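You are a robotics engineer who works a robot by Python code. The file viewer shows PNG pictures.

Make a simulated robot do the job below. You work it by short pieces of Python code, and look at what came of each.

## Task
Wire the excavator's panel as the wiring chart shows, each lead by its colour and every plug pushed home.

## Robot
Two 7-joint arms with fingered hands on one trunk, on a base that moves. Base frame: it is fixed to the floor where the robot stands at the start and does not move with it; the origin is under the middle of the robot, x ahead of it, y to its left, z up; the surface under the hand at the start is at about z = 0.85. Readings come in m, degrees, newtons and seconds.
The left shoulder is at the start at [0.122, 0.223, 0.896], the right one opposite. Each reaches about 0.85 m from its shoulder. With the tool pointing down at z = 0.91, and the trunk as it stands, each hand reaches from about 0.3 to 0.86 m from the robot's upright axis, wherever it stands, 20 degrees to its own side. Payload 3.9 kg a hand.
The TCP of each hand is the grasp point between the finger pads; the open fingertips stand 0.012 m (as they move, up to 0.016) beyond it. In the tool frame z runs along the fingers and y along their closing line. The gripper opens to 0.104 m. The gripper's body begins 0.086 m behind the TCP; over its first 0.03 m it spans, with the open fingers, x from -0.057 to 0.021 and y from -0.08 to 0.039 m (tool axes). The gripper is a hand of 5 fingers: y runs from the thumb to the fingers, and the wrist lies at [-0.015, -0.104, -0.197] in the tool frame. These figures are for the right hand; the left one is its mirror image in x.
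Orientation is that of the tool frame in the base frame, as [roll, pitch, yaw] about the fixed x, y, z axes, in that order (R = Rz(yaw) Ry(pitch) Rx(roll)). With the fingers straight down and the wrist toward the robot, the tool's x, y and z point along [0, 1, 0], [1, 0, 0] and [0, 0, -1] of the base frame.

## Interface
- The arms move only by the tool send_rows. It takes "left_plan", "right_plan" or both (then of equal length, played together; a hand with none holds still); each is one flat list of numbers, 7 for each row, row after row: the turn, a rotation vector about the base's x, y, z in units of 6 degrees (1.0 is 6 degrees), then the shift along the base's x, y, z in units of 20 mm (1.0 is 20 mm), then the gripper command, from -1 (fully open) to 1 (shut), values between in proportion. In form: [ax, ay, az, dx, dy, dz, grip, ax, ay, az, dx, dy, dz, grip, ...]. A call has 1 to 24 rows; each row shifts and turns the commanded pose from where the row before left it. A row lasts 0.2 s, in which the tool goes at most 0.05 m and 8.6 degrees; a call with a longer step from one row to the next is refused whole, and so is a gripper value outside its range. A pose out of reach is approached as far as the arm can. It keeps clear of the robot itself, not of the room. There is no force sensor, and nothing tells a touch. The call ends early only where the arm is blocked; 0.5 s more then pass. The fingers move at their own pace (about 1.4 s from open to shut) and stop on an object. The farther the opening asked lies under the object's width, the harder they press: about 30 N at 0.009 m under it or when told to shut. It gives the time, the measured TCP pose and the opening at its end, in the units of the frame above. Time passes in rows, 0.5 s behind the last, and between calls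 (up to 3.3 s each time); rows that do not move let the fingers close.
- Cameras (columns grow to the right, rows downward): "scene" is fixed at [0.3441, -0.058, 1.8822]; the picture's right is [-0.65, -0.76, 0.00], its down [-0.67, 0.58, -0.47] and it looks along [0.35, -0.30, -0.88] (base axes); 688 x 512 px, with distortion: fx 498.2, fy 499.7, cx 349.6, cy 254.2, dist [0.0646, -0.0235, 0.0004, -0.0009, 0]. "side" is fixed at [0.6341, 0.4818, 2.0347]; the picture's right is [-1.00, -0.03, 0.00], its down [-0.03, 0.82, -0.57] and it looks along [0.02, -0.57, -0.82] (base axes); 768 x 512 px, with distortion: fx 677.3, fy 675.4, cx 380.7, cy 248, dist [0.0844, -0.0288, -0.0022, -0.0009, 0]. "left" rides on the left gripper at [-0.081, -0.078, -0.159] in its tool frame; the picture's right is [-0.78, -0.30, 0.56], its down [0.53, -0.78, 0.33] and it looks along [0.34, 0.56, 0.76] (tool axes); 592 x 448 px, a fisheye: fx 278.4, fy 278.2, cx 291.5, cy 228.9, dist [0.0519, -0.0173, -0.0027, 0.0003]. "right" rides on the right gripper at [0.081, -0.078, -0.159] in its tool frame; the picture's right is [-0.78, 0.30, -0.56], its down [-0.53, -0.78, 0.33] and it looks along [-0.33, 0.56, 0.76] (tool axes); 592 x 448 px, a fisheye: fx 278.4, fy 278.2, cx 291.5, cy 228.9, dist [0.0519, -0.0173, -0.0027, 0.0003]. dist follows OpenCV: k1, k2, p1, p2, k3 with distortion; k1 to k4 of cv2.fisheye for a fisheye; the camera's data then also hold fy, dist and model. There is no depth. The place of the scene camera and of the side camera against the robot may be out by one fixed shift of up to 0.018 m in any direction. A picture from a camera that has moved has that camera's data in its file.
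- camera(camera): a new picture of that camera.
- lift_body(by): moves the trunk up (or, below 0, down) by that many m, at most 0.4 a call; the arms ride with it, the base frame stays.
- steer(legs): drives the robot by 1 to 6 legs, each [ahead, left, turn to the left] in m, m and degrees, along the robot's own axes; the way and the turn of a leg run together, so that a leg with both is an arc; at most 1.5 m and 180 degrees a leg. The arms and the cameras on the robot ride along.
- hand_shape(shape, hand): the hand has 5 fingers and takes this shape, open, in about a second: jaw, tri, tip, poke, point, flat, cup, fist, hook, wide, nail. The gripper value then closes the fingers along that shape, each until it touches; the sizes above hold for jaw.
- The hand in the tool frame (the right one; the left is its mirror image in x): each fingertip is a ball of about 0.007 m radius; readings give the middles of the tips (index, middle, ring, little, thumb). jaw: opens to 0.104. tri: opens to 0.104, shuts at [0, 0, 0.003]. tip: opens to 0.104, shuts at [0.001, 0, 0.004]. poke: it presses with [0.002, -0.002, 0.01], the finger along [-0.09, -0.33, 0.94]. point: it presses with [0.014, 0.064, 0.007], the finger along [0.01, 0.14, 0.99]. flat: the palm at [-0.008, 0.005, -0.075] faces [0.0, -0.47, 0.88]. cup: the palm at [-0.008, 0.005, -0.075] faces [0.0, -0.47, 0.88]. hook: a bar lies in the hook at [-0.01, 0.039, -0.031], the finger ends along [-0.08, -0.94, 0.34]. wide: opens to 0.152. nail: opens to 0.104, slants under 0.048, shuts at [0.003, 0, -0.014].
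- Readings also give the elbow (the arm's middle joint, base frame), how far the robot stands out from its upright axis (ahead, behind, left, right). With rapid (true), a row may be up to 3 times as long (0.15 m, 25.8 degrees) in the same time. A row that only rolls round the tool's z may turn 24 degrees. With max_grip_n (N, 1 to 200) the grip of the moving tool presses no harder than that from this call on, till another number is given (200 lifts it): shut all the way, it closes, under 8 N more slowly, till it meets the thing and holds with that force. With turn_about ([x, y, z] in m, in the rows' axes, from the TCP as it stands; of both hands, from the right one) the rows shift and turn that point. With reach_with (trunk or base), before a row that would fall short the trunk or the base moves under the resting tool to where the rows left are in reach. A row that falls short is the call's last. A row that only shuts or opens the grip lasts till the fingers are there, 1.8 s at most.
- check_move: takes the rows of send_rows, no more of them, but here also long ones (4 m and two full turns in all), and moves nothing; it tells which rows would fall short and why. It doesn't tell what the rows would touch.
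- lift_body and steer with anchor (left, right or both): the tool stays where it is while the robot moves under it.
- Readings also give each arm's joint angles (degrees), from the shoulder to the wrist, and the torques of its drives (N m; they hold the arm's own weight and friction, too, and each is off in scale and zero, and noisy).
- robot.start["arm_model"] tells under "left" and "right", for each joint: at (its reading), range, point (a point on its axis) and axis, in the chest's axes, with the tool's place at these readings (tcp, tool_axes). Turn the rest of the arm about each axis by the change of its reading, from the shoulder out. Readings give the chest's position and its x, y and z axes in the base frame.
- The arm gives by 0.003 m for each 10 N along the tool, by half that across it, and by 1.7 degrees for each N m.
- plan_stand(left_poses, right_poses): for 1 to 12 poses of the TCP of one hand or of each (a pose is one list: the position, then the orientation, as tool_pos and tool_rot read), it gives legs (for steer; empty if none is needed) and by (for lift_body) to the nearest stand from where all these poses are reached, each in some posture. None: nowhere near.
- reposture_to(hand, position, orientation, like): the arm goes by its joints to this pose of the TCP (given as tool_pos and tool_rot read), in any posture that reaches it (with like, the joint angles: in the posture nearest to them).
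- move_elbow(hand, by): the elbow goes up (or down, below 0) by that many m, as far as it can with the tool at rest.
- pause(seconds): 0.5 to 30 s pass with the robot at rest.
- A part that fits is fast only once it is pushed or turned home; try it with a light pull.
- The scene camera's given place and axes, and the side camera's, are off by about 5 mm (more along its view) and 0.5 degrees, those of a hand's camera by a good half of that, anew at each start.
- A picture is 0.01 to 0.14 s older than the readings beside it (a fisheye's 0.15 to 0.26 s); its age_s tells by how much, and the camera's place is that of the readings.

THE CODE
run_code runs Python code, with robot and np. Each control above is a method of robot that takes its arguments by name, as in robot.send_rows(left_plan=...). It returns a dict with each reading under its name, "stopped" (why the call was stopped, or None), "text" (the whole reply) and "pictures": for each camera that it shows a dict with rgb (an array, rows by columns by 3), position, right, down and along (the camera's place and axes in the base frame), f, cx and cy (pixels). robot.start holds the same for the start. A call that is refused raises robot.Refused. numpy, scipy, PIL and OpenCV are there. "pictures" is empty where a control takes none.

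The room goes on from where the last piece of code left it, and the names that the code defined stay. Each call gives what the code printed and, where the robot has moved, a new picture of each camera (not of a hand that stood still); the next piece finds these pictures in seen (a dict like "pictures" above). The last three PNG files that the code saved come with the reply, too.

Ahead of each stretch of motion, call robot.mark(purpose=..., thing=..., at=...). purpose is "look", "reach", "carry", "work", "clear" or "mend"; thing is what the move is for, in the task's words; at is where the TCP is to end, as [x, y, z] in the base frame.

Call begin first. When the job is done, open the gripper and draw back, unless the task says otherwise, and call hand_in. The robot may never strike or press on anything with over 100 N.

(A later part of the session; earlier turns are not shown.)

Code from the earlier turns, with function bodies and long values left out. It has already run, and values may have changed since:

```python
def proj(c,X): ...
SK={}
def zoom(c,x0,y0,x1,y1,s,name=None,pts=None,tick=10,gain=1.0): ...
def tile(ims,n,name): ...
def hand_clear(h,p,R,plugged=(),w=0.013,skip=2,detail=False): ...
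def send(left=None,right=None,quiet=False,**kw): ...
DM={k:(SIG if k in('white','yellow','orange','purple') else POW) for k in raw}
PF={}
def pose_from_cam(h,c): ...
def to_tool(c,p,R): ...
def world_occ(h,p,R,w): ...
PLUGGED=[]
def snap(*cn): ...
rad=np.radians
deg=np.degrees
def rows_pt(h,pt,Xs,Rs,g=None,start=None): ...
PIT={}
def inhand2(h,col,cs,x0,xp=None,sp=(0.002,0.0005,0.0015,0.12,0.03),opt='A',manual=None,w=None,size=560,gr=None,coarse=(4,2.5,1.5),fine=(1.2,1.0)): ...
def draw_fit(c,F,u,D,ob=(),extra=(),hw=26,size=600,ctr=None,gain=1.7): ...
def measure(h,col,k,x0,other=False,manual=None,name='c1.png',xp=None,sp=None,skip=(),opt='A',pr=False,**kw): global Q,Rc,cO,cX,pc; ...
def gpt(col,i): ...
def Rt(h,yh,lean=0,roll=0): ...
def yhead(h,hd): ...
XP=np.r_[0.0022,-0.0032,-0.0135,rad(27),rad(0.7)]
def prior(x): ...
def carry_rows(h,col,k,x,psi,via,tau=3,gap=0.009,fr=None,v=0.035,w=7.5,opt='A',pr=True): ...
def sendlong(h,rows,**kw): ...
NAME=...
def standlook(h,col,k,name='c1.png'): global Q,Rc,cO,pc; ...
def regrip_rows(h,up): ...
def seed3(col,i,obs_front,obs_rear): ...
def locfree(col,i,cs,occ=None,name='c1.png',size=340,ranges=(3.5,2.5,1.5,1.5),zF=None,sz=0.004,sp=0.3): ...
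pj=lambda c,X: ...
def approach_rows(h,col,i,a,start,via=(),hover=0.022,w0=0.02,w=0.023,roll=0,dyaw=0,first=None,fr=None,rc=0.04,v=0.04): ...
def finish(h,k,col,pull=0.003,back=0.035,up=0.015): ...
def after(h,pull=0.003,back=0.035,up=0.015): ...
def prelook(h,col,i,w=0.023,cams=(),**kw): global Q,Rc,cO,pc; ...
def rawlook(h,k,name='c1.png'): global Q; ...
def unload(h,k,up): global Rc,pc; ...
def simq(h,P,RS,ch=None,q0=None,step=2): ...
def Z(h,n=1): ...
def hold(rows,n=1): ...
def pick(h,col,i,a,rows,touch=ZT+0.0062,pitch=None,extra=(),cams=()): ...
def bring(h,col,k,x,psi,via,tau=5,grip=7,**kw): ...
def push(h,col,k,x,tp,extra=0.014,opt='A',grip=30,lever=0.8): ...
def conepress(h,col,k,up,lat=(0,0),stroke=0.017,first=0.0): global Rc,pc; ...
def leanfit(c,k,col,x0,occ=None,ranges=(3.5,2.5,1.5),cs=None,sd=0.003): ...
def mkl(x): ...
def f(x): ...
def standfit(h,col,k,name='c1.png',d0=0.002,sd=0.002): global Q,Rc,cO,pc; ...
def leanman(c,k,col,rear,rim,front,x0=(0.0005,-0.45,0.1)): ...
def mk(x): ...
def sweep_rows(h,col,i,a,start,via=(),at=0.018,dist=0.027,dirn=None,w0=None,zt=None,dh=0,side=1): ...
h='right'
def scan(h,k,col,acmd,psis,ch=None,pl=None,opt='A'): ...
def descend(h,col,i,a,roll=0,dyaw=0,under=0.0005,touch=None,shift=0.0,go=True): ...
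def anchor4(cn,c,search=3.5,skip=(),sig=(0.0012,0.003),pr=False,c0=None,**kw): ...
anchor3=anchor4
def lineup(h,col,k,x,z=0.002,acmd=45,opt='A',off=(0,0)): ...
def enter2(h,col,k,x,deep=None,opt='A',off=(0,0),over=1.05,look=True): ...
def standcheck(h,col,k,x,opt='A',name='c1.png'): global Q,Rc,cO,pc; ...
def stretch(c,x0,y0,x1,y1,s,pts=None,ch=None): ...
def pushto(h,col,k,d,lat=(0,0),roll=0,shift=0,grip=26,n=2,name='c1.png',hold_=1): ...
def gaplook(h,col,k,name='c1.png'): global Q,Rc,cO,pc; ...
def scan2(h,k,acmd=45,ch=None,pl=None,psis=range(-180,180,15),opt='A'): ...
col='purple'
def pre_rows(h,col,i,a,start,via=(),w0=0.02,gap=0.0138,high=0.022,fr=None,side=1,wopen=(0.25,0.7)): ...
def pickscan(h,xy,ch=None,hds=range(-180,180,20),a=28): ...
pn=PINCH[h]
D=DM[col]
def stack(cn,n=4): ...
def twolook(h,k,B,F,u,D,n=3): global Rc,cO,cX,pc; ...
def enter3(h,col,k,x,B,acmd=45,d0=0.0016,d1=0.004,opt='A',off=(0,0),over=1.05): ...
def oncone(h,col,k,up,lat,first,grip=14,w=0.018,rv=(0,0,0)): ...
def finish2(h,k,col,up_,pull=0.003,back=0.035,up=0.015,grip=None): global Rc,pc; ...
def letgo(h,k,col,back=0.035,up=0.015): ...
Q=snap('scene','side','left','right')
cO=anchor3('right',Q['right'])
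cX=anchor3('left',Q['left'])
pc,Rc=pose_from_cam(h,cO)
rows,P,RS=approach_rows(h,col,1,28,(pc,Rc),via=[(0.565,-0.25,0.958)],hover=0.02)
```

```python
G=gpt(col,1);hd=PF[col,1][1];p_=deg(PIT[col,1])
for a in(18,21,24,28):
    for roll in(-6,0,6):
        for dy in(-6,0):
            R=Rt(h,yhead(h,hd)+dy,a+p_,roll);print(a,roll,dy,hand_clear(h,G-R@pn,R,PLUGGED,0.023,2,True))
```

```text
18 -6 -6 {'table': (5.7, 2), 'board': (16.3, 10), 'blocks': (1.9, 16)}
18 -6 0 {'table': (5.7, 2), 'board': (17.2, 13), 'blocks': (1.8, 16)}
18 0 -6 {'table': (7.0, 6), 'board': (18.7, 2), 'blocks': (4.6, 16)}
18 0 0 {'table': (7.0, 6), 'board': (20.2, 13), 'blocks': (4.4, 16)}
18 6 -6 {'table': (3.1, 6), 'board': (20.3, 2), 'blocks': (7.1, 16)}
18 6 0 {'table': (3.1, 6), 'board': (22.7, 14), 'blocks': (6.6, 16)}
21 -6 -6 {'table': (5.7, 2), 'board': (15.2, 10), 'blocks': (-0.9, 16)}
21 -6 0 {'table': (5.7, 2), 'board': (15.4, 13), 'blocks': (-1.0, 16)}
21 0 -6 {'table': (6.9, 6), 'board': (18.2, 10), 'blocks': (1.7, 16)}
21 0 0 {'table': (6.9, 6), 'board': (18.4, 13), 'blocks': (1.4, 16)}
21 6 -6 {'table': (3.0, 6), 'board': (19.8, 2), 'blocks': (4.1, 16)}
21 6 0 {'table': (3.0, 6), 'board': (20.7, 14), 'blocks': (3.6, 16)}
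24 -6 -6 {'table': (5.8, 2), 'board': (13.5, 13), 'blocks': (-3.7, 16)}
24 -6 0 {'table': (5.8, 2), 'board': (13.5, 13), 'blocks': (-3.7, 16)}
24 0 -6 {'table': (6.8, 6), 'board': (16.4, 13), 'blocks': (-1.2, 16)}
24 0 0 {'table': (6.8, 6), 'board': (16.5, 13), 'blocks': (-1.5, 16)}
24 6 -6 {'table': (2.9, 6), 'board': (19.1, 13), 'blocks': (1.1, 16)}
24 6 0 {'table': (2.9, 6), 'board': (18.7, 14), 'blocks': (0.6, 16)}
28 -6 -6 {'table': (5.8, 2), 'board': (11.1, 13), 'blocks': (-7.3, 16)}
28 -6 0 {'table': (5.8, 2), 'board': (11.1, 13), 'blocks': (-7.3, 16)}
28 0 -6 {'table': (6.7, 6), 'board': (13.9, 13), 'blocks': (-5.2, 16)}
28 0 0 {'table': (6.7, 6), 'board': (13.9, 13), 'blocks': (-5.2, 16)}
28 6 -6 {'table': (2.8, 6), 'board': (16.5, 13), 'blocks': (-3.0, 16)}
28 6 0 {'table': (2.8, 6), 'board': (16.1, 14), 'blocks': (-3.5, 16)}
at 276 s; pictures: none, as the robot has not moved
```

```python
rows,P,RS=approach_rows(h,col,1,22,(pc,Rc),via=[(0.565,-0.25,0.958)],hover=0.02,roll=5)
robot.mark(purpose='reach',thing='purple lead, second plug',at=list(map(float,gpt(col,1)-RS[-1]@pn)))
r=sendlong(h,hold(rows),max_grip_n=20);print(r['right_fingertips'])
Q=snap('right','left');cO=anchor3('right',Q['right']);cX=anchor3('left',Q['left']);pc,Rc=pose_from_cam(h,cO);print(len(cO['obs']),np.round(cO['nudge']*1000,1))
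ims=locfree(col,1,[cO,cX],occ=world_occ(h,pc,Rc,0.023),size=420,sz=0.0006,sp=0.05)
```

```text
right 11 rows; joint margin [38 36 35 36 33 29 38 44 47 44 43] 
 arm [171 149 131 117 109 105  93  91  94  99 102] 
 hand [19 31 39 46 47 51 51 49 43 26 20] 
 q end [  72.   34. -100.   79.  121.  -43.  -61.]
at grasp {'table': (3.6, 6), 'board': (19.9, 14), 'blocks': (2.3, 16)}
t 279.2 stopped: None chest [0.1068, -0.0895, 1.2564] base [0.1294, -0.1003, -22.7]
right [0.5271, -0.3349, 0.8663] [174.8, -5.7, 153.8] open 0.0231 
   q [76.2, 32.9, -106.0, 79.2, 127.3, -40.4, -63.4] elbow [0.2461, -0.5634, 1.1818] 
   tips [0.0029, 0.0172, -0.0138] [0.0032, -0.0189, -0.0149] tau [18.58, 0.41, 4.86, 0.34, 0.81, 0.13, -0.06]
[[0.0029, 0.0172, -0.0138], [-0.0091, -0.0039, -0.0475], [-0.0245, -0.0069, -0.0554], [-0.0362, -0.0078, -0.0624], [0.0032, -0.0189, -0.0149]]
(with 57 edges) 5 [-1.2  1.8 -1.7 -1.8  0.4 -1.9]
purple 1 [ 0.5107 -0.3311  0.8561] [157.2 -16.6] moved [-0.6 -0.6  0. ] [37, 35] rms 0.57 pin over table -0.2
at 279 s; pictures: scene, right, side, c1.png
```

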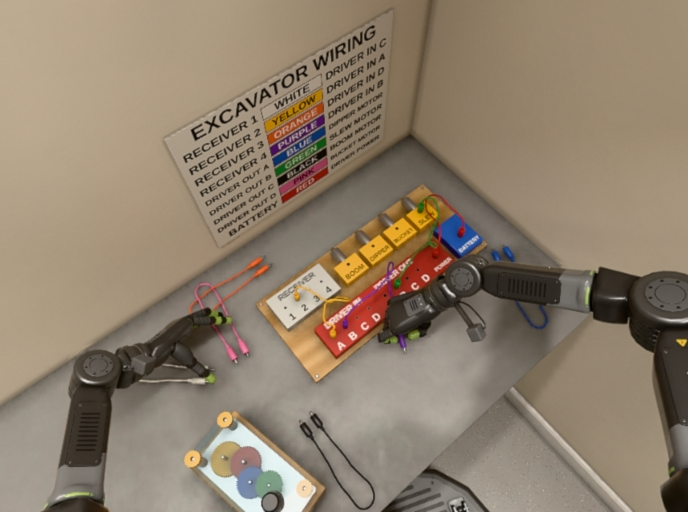

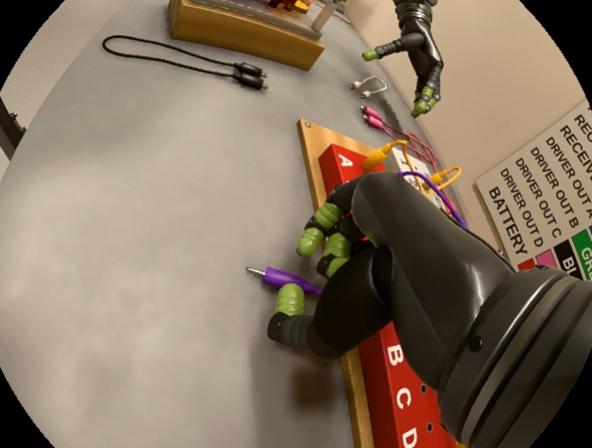

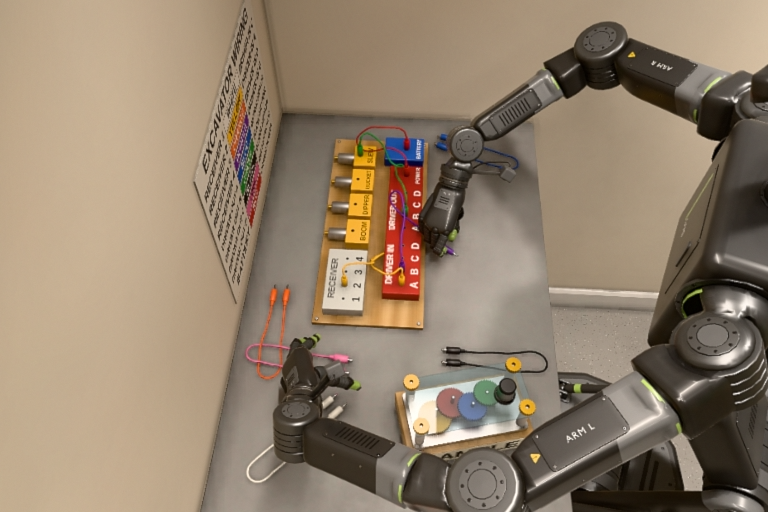

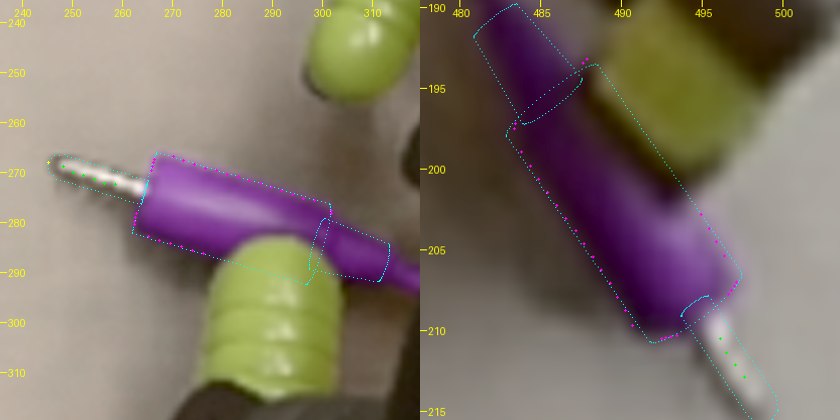

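```python
w=descend(h,col,1,22,roll=5,under=0.0005)
def inlook2(h,col,a0,other=True,b0=0):
    """in the pinch: fit with this hand's camera and, if it sees the plug, the other's"""
    global Q,cO,cX,pc,Rc
    o='left' if h=='right' else 'right';Q=snap(h,o);cO=anchor3(h,Q[h]);cX=anchor3(o,Q[o]);pc,Rc=pose_from_cam(h,cO);xp=np.r_[XP[:3]*([-1,1,1] if h=='left' else 1),rad(a0),b0];D=DM[col]
    cs=[to_tool(cO,pc,Rc),to_tool(cX,pc,Rc)]
    x,F,u,OB=inhand2(h,col,cs[:1],xp,xp,(0.002,0.0004,0.001,0.04,0.08))
    tile([draw_fit(c,F,u,D,ob,hw=28,ctr=F-u*0.005,gain=1.8,size=480) for c,ob in zip(cs,OB+[[]])],2,'c1.png');return x
x=inlook2(h,col,22)
```

```text
closed: opening 0.0069 tips [0.0035, 0.0094, -0.0144] [0.0031, -0.0127, -0.0153]
(with 54 edges) pinch [  3.6   -3.12 -14.26] a,b [36.3  2.7] tip [27.74 -1.68  3.5 ] [38] rms 1.08
at 282 s; pictures: scene, right, side, c1.png
```

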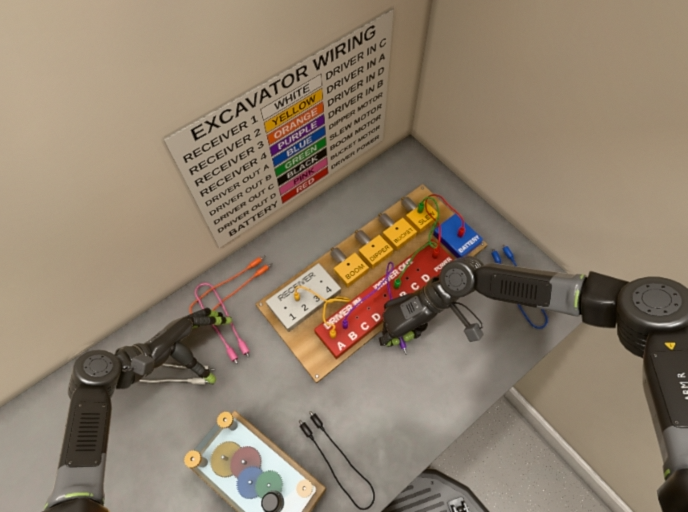

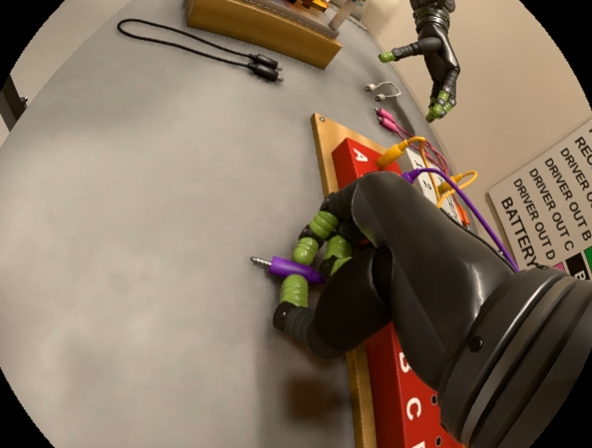

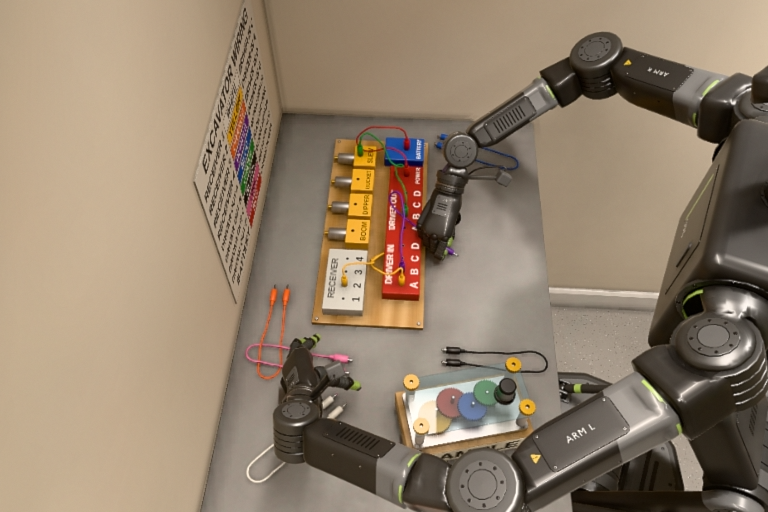

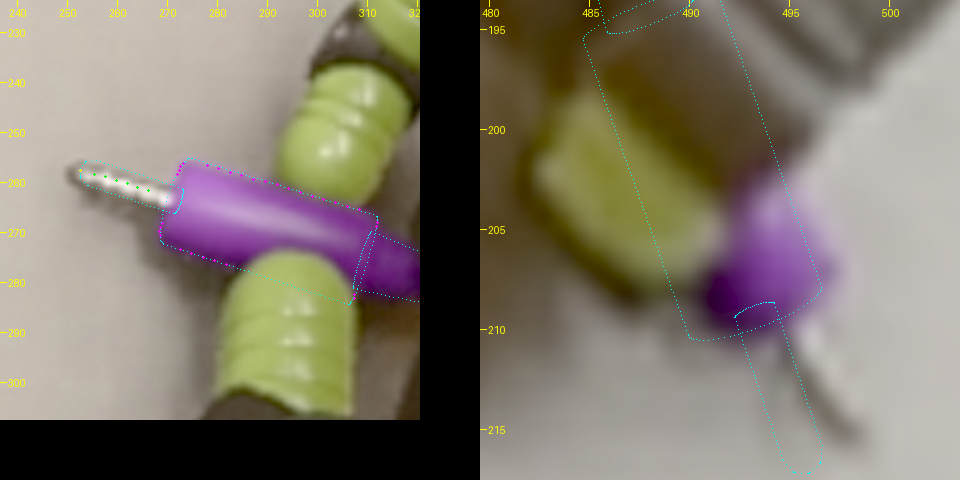

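```python
cs=[to_tool(cO,pc,Rc),to_tool(cX,pc,Rc)];xp=np.r_[XP[:3],rad(22),0]
x,F,u,OB=inhand2(h,col,cs,xp,xp,(0.002,0.0005,0.0012,0.1,0.08),manual={0:np.array([252.6,258.4]),1:np.array([497.5,214.3])})
tile([draw_fit(c,F,u,D,ob,hw=28,ctr=F-u*0.002,gain=1.8,size=480) for c,ob in zip(cs,OB)],2,'c1.png')
k='R4'
rows,P,RS=carry_rows(h,col,k,x,35,[(0.535,-0.335,0.97),(0.65,-0.31,1.01)],tau=45-deg(x[3])-3,gap=0.008);simq(h,P,RS)
```

```text
pinch [  3.63  -2.7  -13.39] a,b [29.1 -2.1] tip [29.84 -3.78  1.17] [35, 23] rms 1.41
right 15 rows; joint margin [38 38 38 40 33 27 26 29 31 34 36 30 25 24 23] 
 arm [111 109 106  99  91  94 106 120 137 159 185 214 185 167 162] 
 hand [10 16 26 40 55 73 75 73 81 90 83 63 46 32 27] 
 q end [  80.    0. -114.   62.   20.  -44.   37.]
0 [  73   31 -103   75  126  -44  -68] m 38 dq 1
2 [  75   32 -103   77  126  -45  -66] m 38 dq 1
4 [  88   35 -114   92  115  -30  -48] m 33 dq 13
6 [ 100   31 -121   99   84  -23   -9] m 26 dq 20
8 [  98   23 -116   94   58  -33   14] m 31 dq 11
10 [  90   13 -111   82   38  -42   25] m 36 dq 10
12 [  83    2 -114   66   24  -44   35] m 25 dq 7
14 [  80    0 -114   62   20  -44   37] m 23 dq 1
at 282 s; pictures: c1.png
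```

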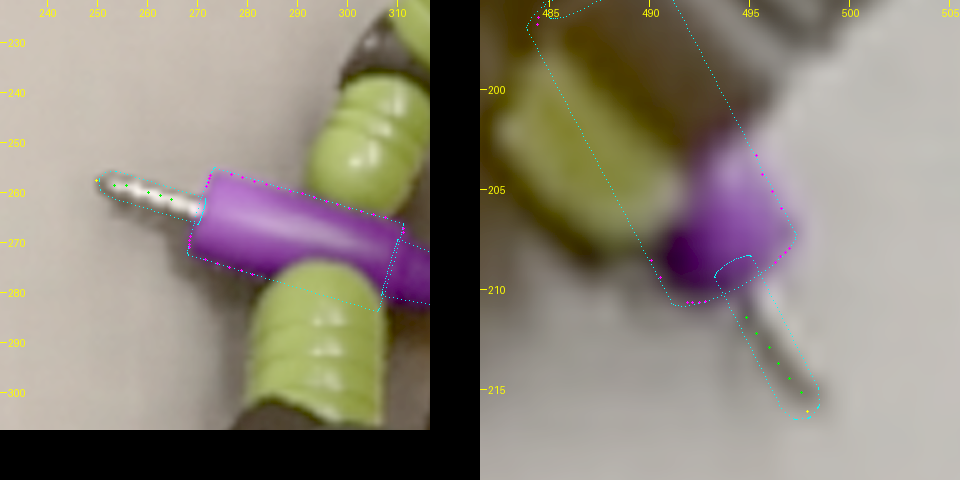

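```python
x0=x.copy();x0[3]=rad(26);x0[4]=rad(-1)
rows,P,RS=carry_rows(h,col,k,x0,42,[(0.535,-0.335,0.97),(0.65,-0.315,1.01)],tau=42-26,gap=0.008)
robot.mark(purpose='carry',thing='purple plug to RECEIVER 4',at=list(map(float,P[-1])))
r=sendlong(h,hold(rows),max_grip_n=9)
x,F,u=measure(h,col,k,x0.copy(),xp=x0.copy(),sp=(0.001,0.0005,0.0008,0.25,0.03),name='c2.png')
D=DM[col];B=F+u*(D['Lp']-D['rp']);twolook(h,k,B,F,u,D)
```

```text
right 15 rows; joint margin [38 38 38 40 33 27 26 28 31 33 35 32 28 27 27] 
 arm [111 109 106  99  91  95 107 120 135 155 178 206 183 167 161] 
 hand [10 16 26 40 57 75 75 75 83 92 82 61 43 30 25] 
 q end [  78.    4. -110.   63.   20.  -38.   28.]
t 285.5 stopped: None chest [0.1079, -0.0897, 1.2547] base [0.1294, -0.1003, -22.7]
right [0.7468, -0.3001, 0.9141] [178.4, 47.8, 130.9] open 0.0051 
   q [79.9, 3.4, -112.8, 64.6, 19.9, -37.7, 31.2] elbow [0.3526, -0.4351, 1.1876] 
   tips [0.0039, 0.0082, -0.0134] [0.0031, -0.0127, -0.0153] tau [21.16, -0.86, 3.76, -1.21, -0.83, -0.18, 0.03]
9 marks; nudge [ 0.3 -0.9  0.8 -0.3  3.1 -0.3] sd [0.2 0.3 0.2]
pinch [  3.55  -3.28 -12.4 ] a,b [28.6 -1.3] tip [29.88 -3.94  1.96] [35] rms 0.45
tip-socket mm [ 0.42 -3.73  4.61] axis [-0.167  0.173 -0.971]
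ball-socket by the model [ 0.7 -4.1  6.3] nudge [ 0.2 -1.   0.8 -0.2  2.8 -0.2]
[252.4 258.9] [243.6 251.4]
[374.3 141.6] [372.7 146.9]
at 285 s; pictures: scene, right, side, c2.png, c1.png
```

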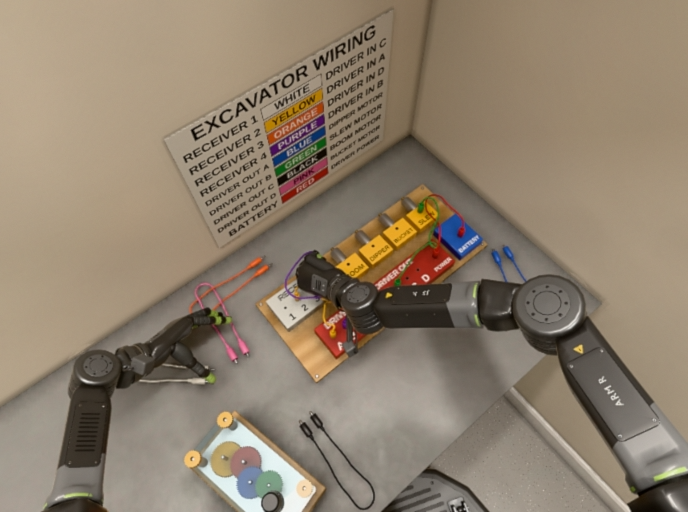

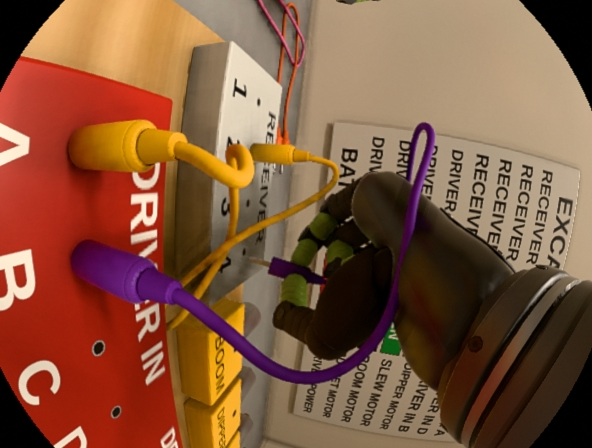

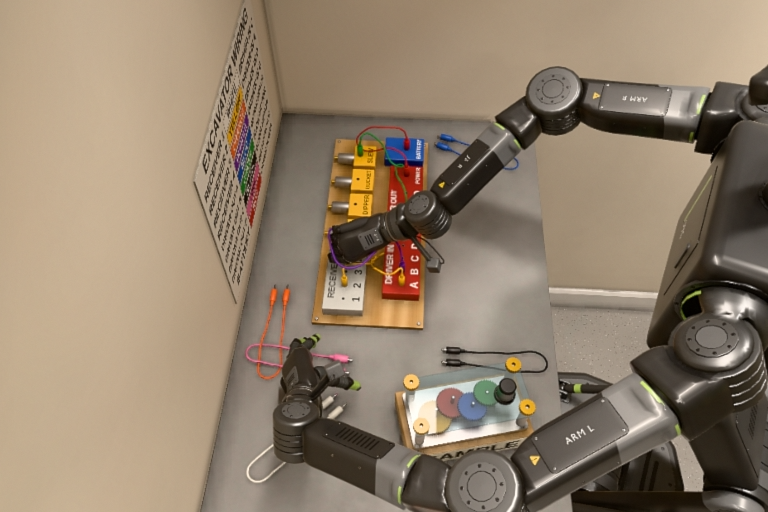

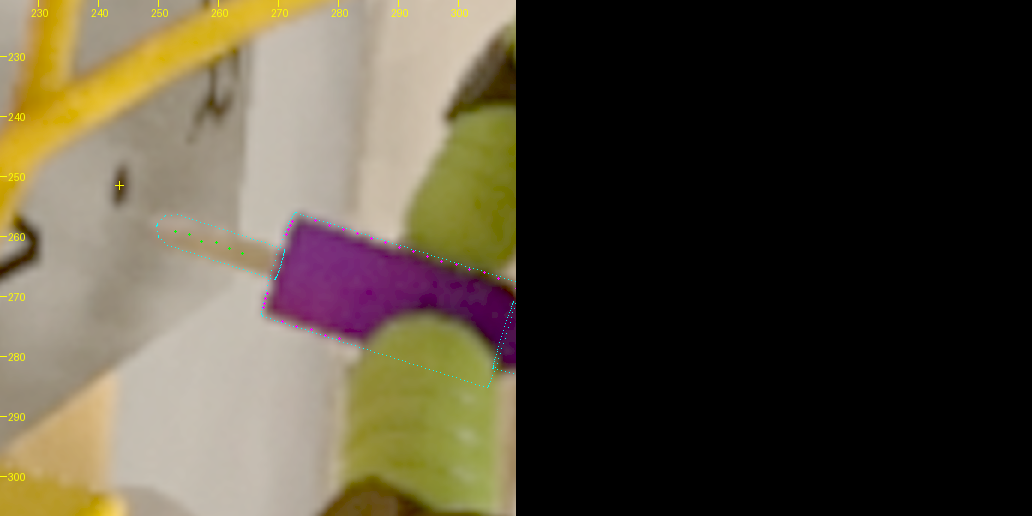

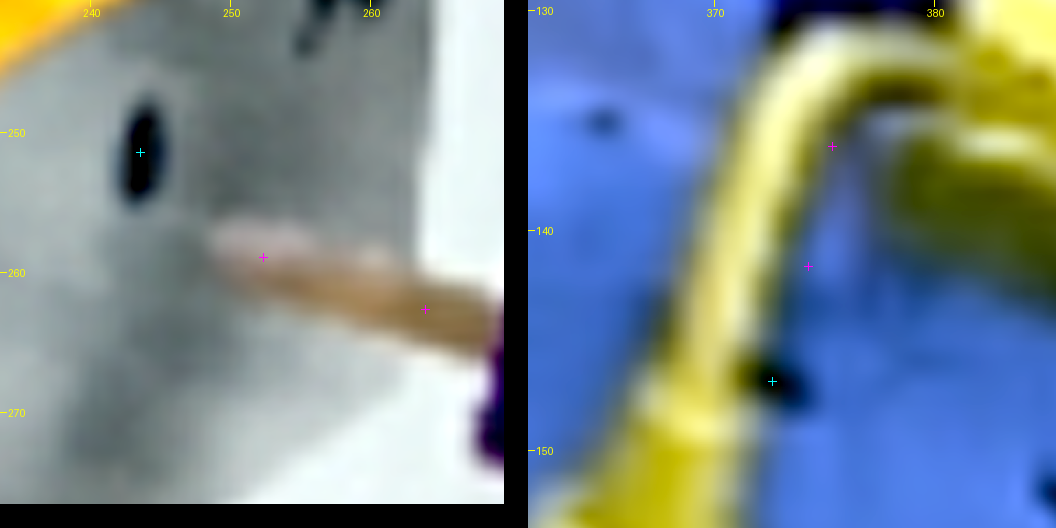

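```python
def over(h,col,k,B,z=None,off=(0,0)):
    z=DM[col]['rp']+0.0013 if z is None else z;b0=pc+Rc@B;S=SK[k]+np.r_[off,z]
    rows,P,RS=rows_pt(h,B,[b0+(S-b0)*[.7,.7,.5],S],[Rc]*2,start=(pc,Rc))
    robot.mark(purpose='work',thing='%s plug into %s'%(col,NAME[k]),at=list(map(float,P[-1])))
    r=send(**{h:hold(rows)},quiet=True);print('opening',r[h+'_opening'])
over(h,col,k,B,off=(0.0004,0))
twolook(h,k,B,F,u,D,n=4)
```

```text
opening 0.0051
ball-socket by the model [ 0.6 -0.9  3.3] nudge [-0.3 -0.1 -0.7 -1.2 -0.6 -0.2]
[252.4 258.9] [247.5 256.9]
[373.3 144.5] [372.8 146.9]
at 286 s; pictures: scene, right, side, c1.png
```

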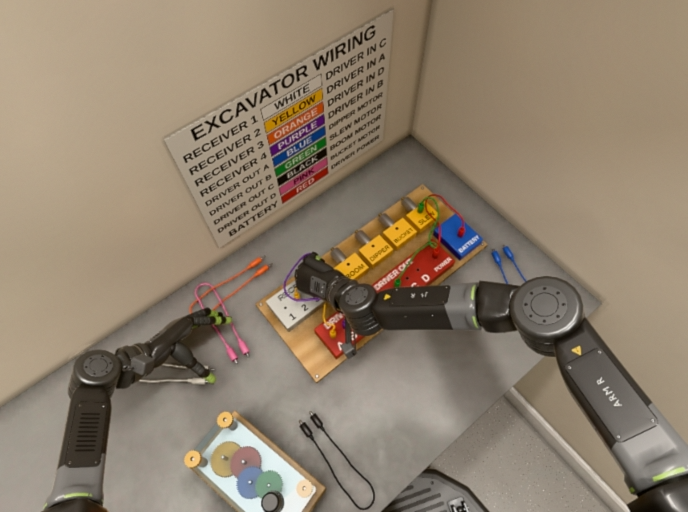

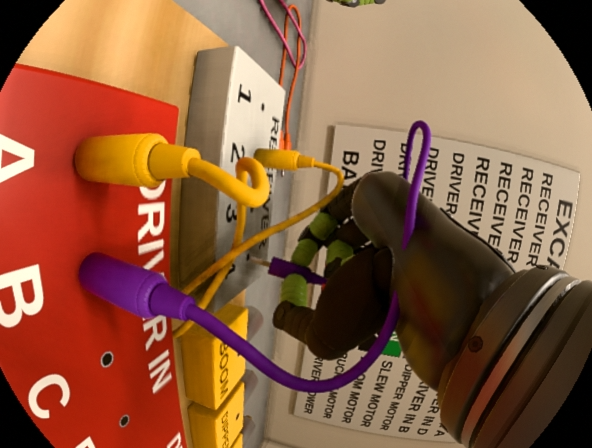

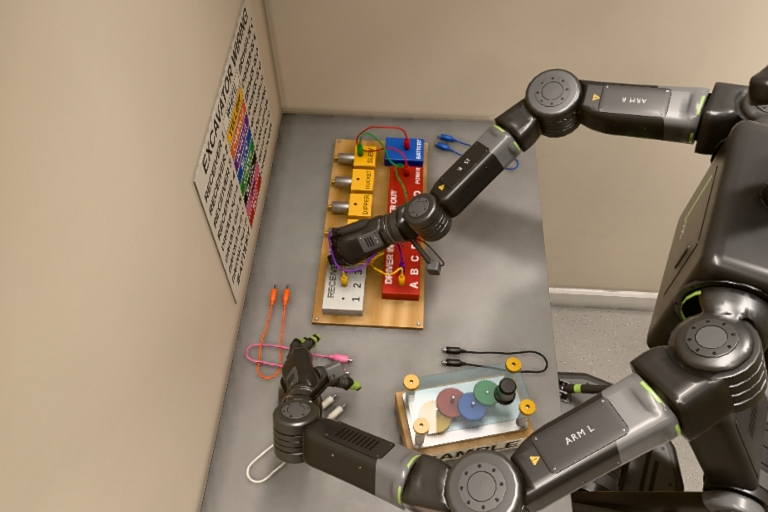

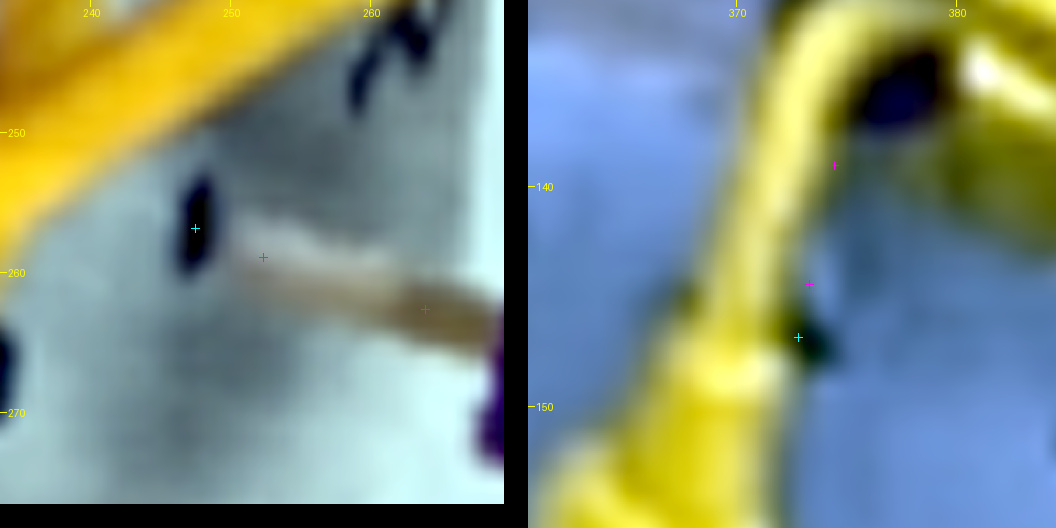

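```python
enter3(h,col,k,x,B,acmd=43,off=(0.0005,0.0001))
def bothlook(h,col,k):
    global cX
    o='left' if h=='right' else 'right';g,e,im=gaplook(h,col,k,None);cX=anchor3(o,stack(o,2),3.5,skip=(k,));m=np.round(proj(cX,SK[k]+[0,0,0.012])[0]).astype(int)
    tile([im,stretch(cX,m[0]-20,m[1]-22,m[0]+20,m[1]+22,10,pts=list(proj(cX,[SK[k]+[0,0,z] for z in(0,.01,.02,.03)])))],2,'c1.png');return g,e
g,e=bothlook(h,col,k)
```

```text
force [ 2.2 -2.8  2.9] opening 0.0046
(with 86 edges) 7 marks; nudge [ 1.1 -1.2 -2.   0.2 -0.1  0.6] pinch-socket [ 2.9 -2.1 27.7]
edges at [(np.float64(12.1), 102), (np.float64(7.4), 17), (np.float64(-0.1), 13)]
at 287 s; pictures: scene, right, side, c1.png
```

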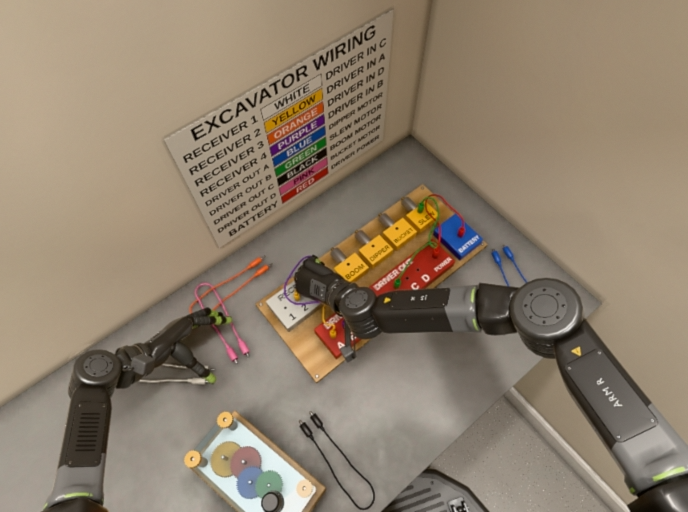

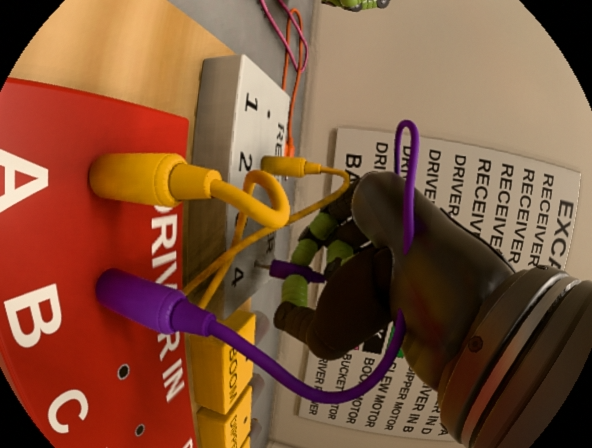

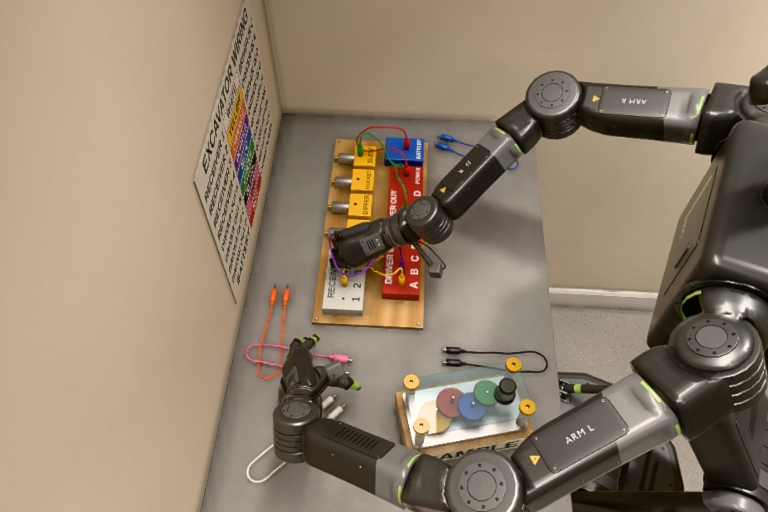

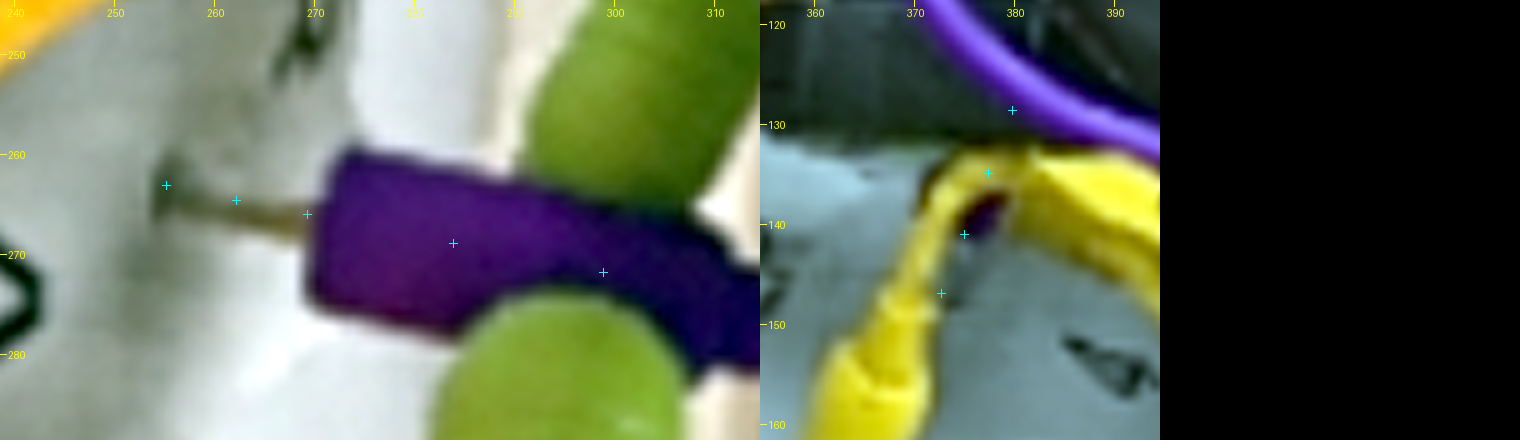

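```python
g,e,im=pushto(h,col,k,0.005,lat=(-0.0032,0.002),grip=10,n=3,name=None);g,e=bothlook(h,col,k)
```

```text
force [ 1.2 -1.7  4.8] opening 0.0048 tips [0.0037, 0.0091, -0.0134] [0.0009, -0.0128, -0.0147] None
8 marks; nudge [-0.4 -1.2 -0.8 -2.  -1.6  1.6] pinch-socket [-1.   2.3 24. ]
edges at [(np.float64(8.4), 89), (np.float64(3.6), 22), (np.float64(4.4), 22)]
8 marks; nudge [-0.4 -1.2 -0.8 -2.  -1.6  1.6] pinch-socket [-1.   2.3 24. ]
edges at [(np.float64(8.5), 90), (np.float64(3.7), 23), (np.float64(-1.9), 18)]
at 288 s; pictures: scene, right, side, c1.png
```

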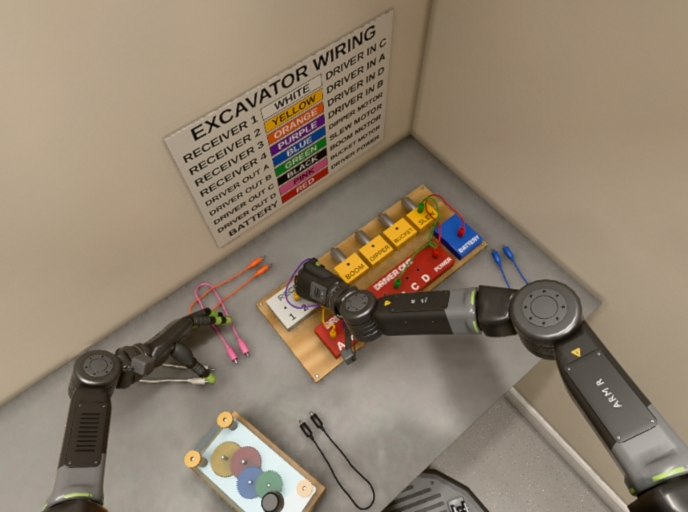

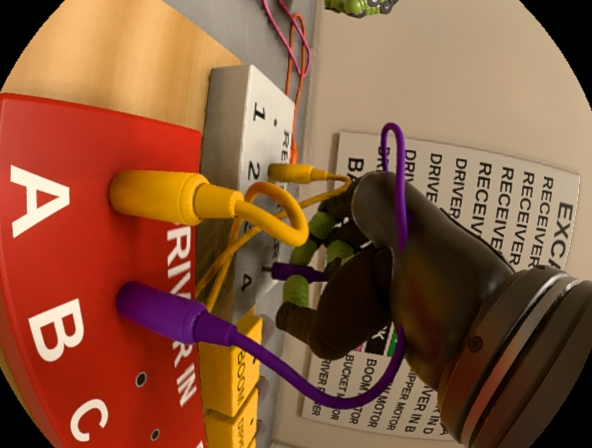

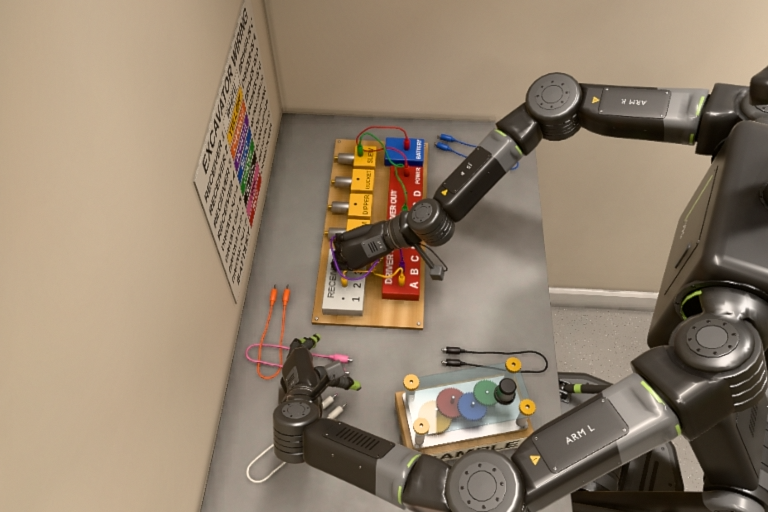

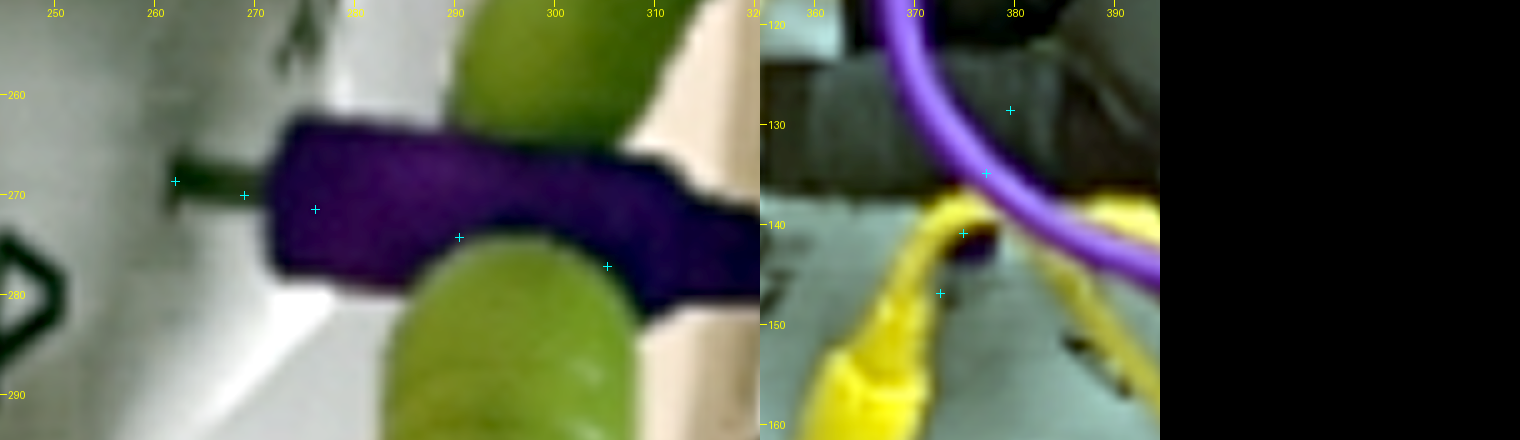

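```python
g,e,im=pushto(h,col,k,0.022,lat=(0.0007,-0.002),roll=3,shift=0.0025,grip=28,n=6,hold_=2)
```

```text
force [ 6.  -1.5 21.4] opening 0.004 tips [0.0037, 0.0091, -0.0134] [-0.0013, -0.0115, -0.0158] None
10 marks; nudge [-0.2 -0.3 -1.9 -0.1 -3.7 -1.1] pinch-socket [-2.5  0.6 12.4]
edges at [(np.float64(0.3), 61), (np.float64(10.6), 28), (np.float64(9.3), 24)]
at 290 s; pictures: scene, right, side, c1.png
```

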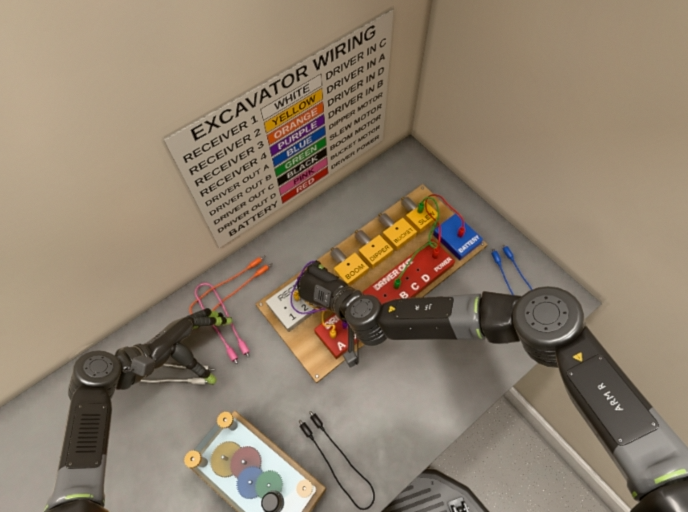

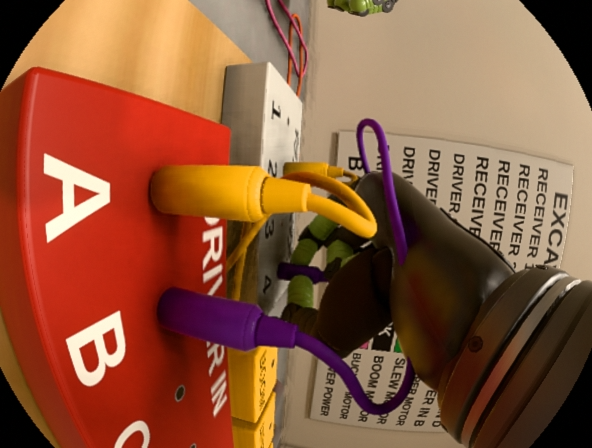

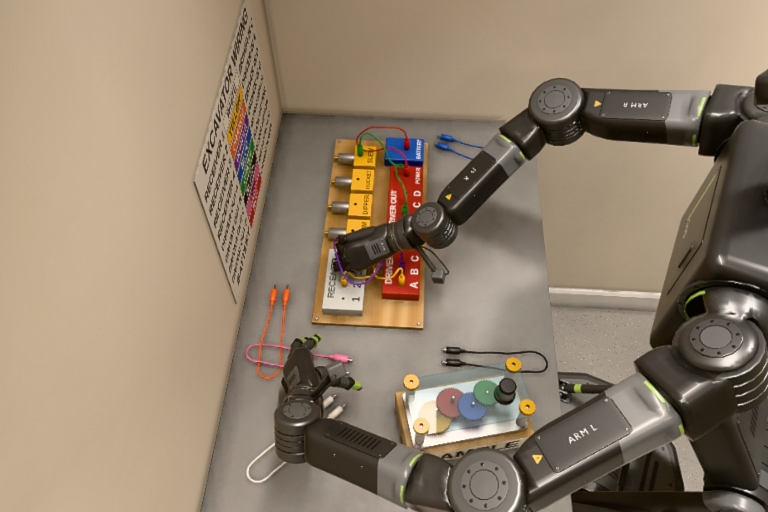

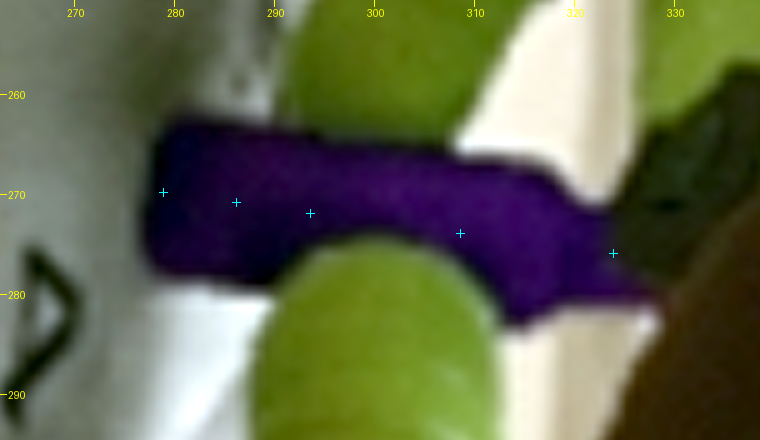

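```python
PLUGGED.append('R4')
im=finish2(h,k,col,0.0115,grip=10)
b=letgo(h,k,col,back=0.045,up=0.02);tile([im,b],2,'c1.png')
```

```text
pull [11.8  2.1 -3.8]
11 marks; nudge [-0.1  0.1 -0.7 -0.7 -3.4  0. ] pinch-socket [-3.   0.8 13.8]
edges at [(np.float64(0.5), 68), (np.float64(10.1), 33), (np.float64(-2.9), 12)]
edges at [(np.float64(1.0), 82), (np.float64(3.3), 16), (np.float64(8.0), 7)]
at 293 s; pictures: scene, right, side, c1.png
```

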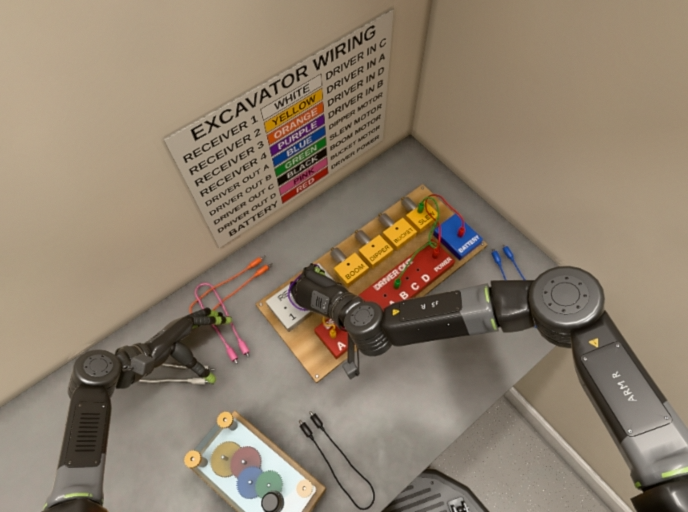

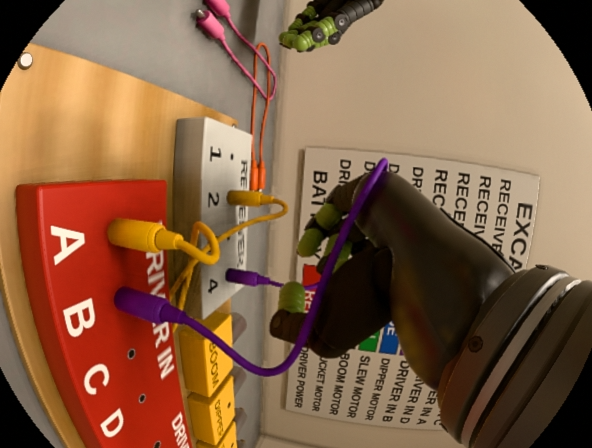

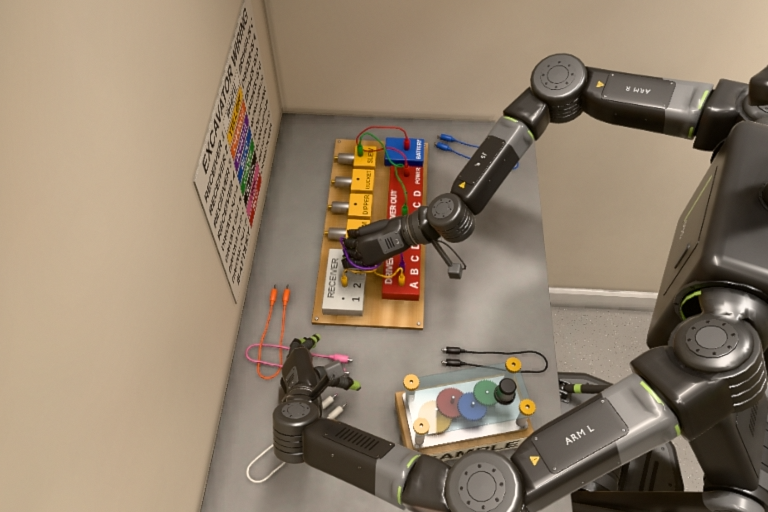

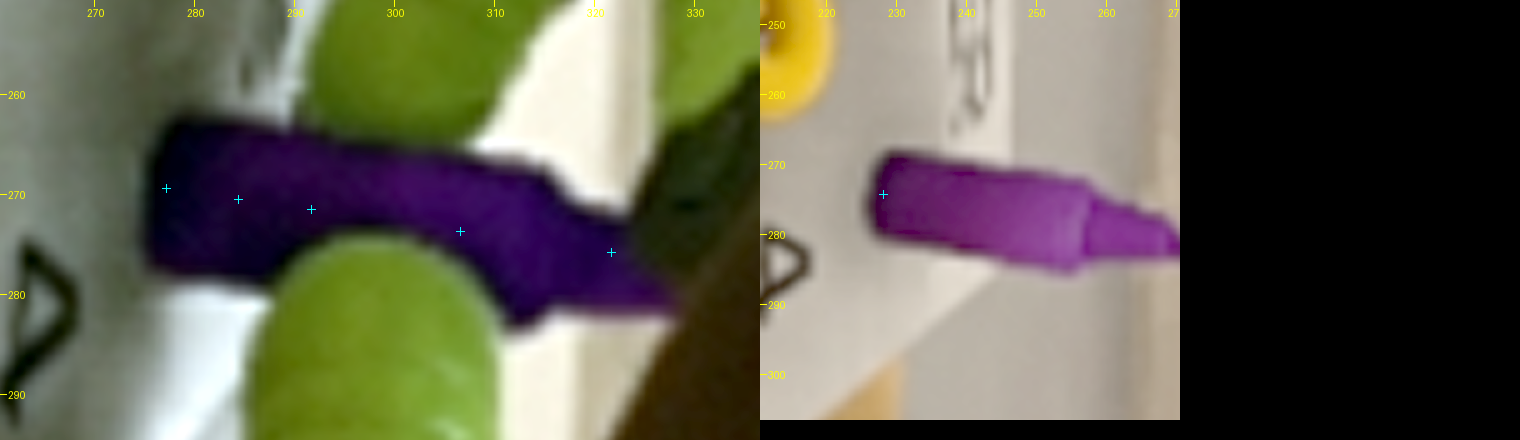

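```python
Q=snap('scene','side','left','right')
tile([zoom(Q['right'],230,130,450,390,3,gain=1.8),zoom(Q['left'],330,40,530,240,4,gain=1.8),zoom(Q['scene'],270,245,370,345,7,gain=1.6),zoom(Q['side'],320,200,420,300,7,gain=1.6)],2,'c1.png')
```

```text
at 293 s; pictures: c1.png
```

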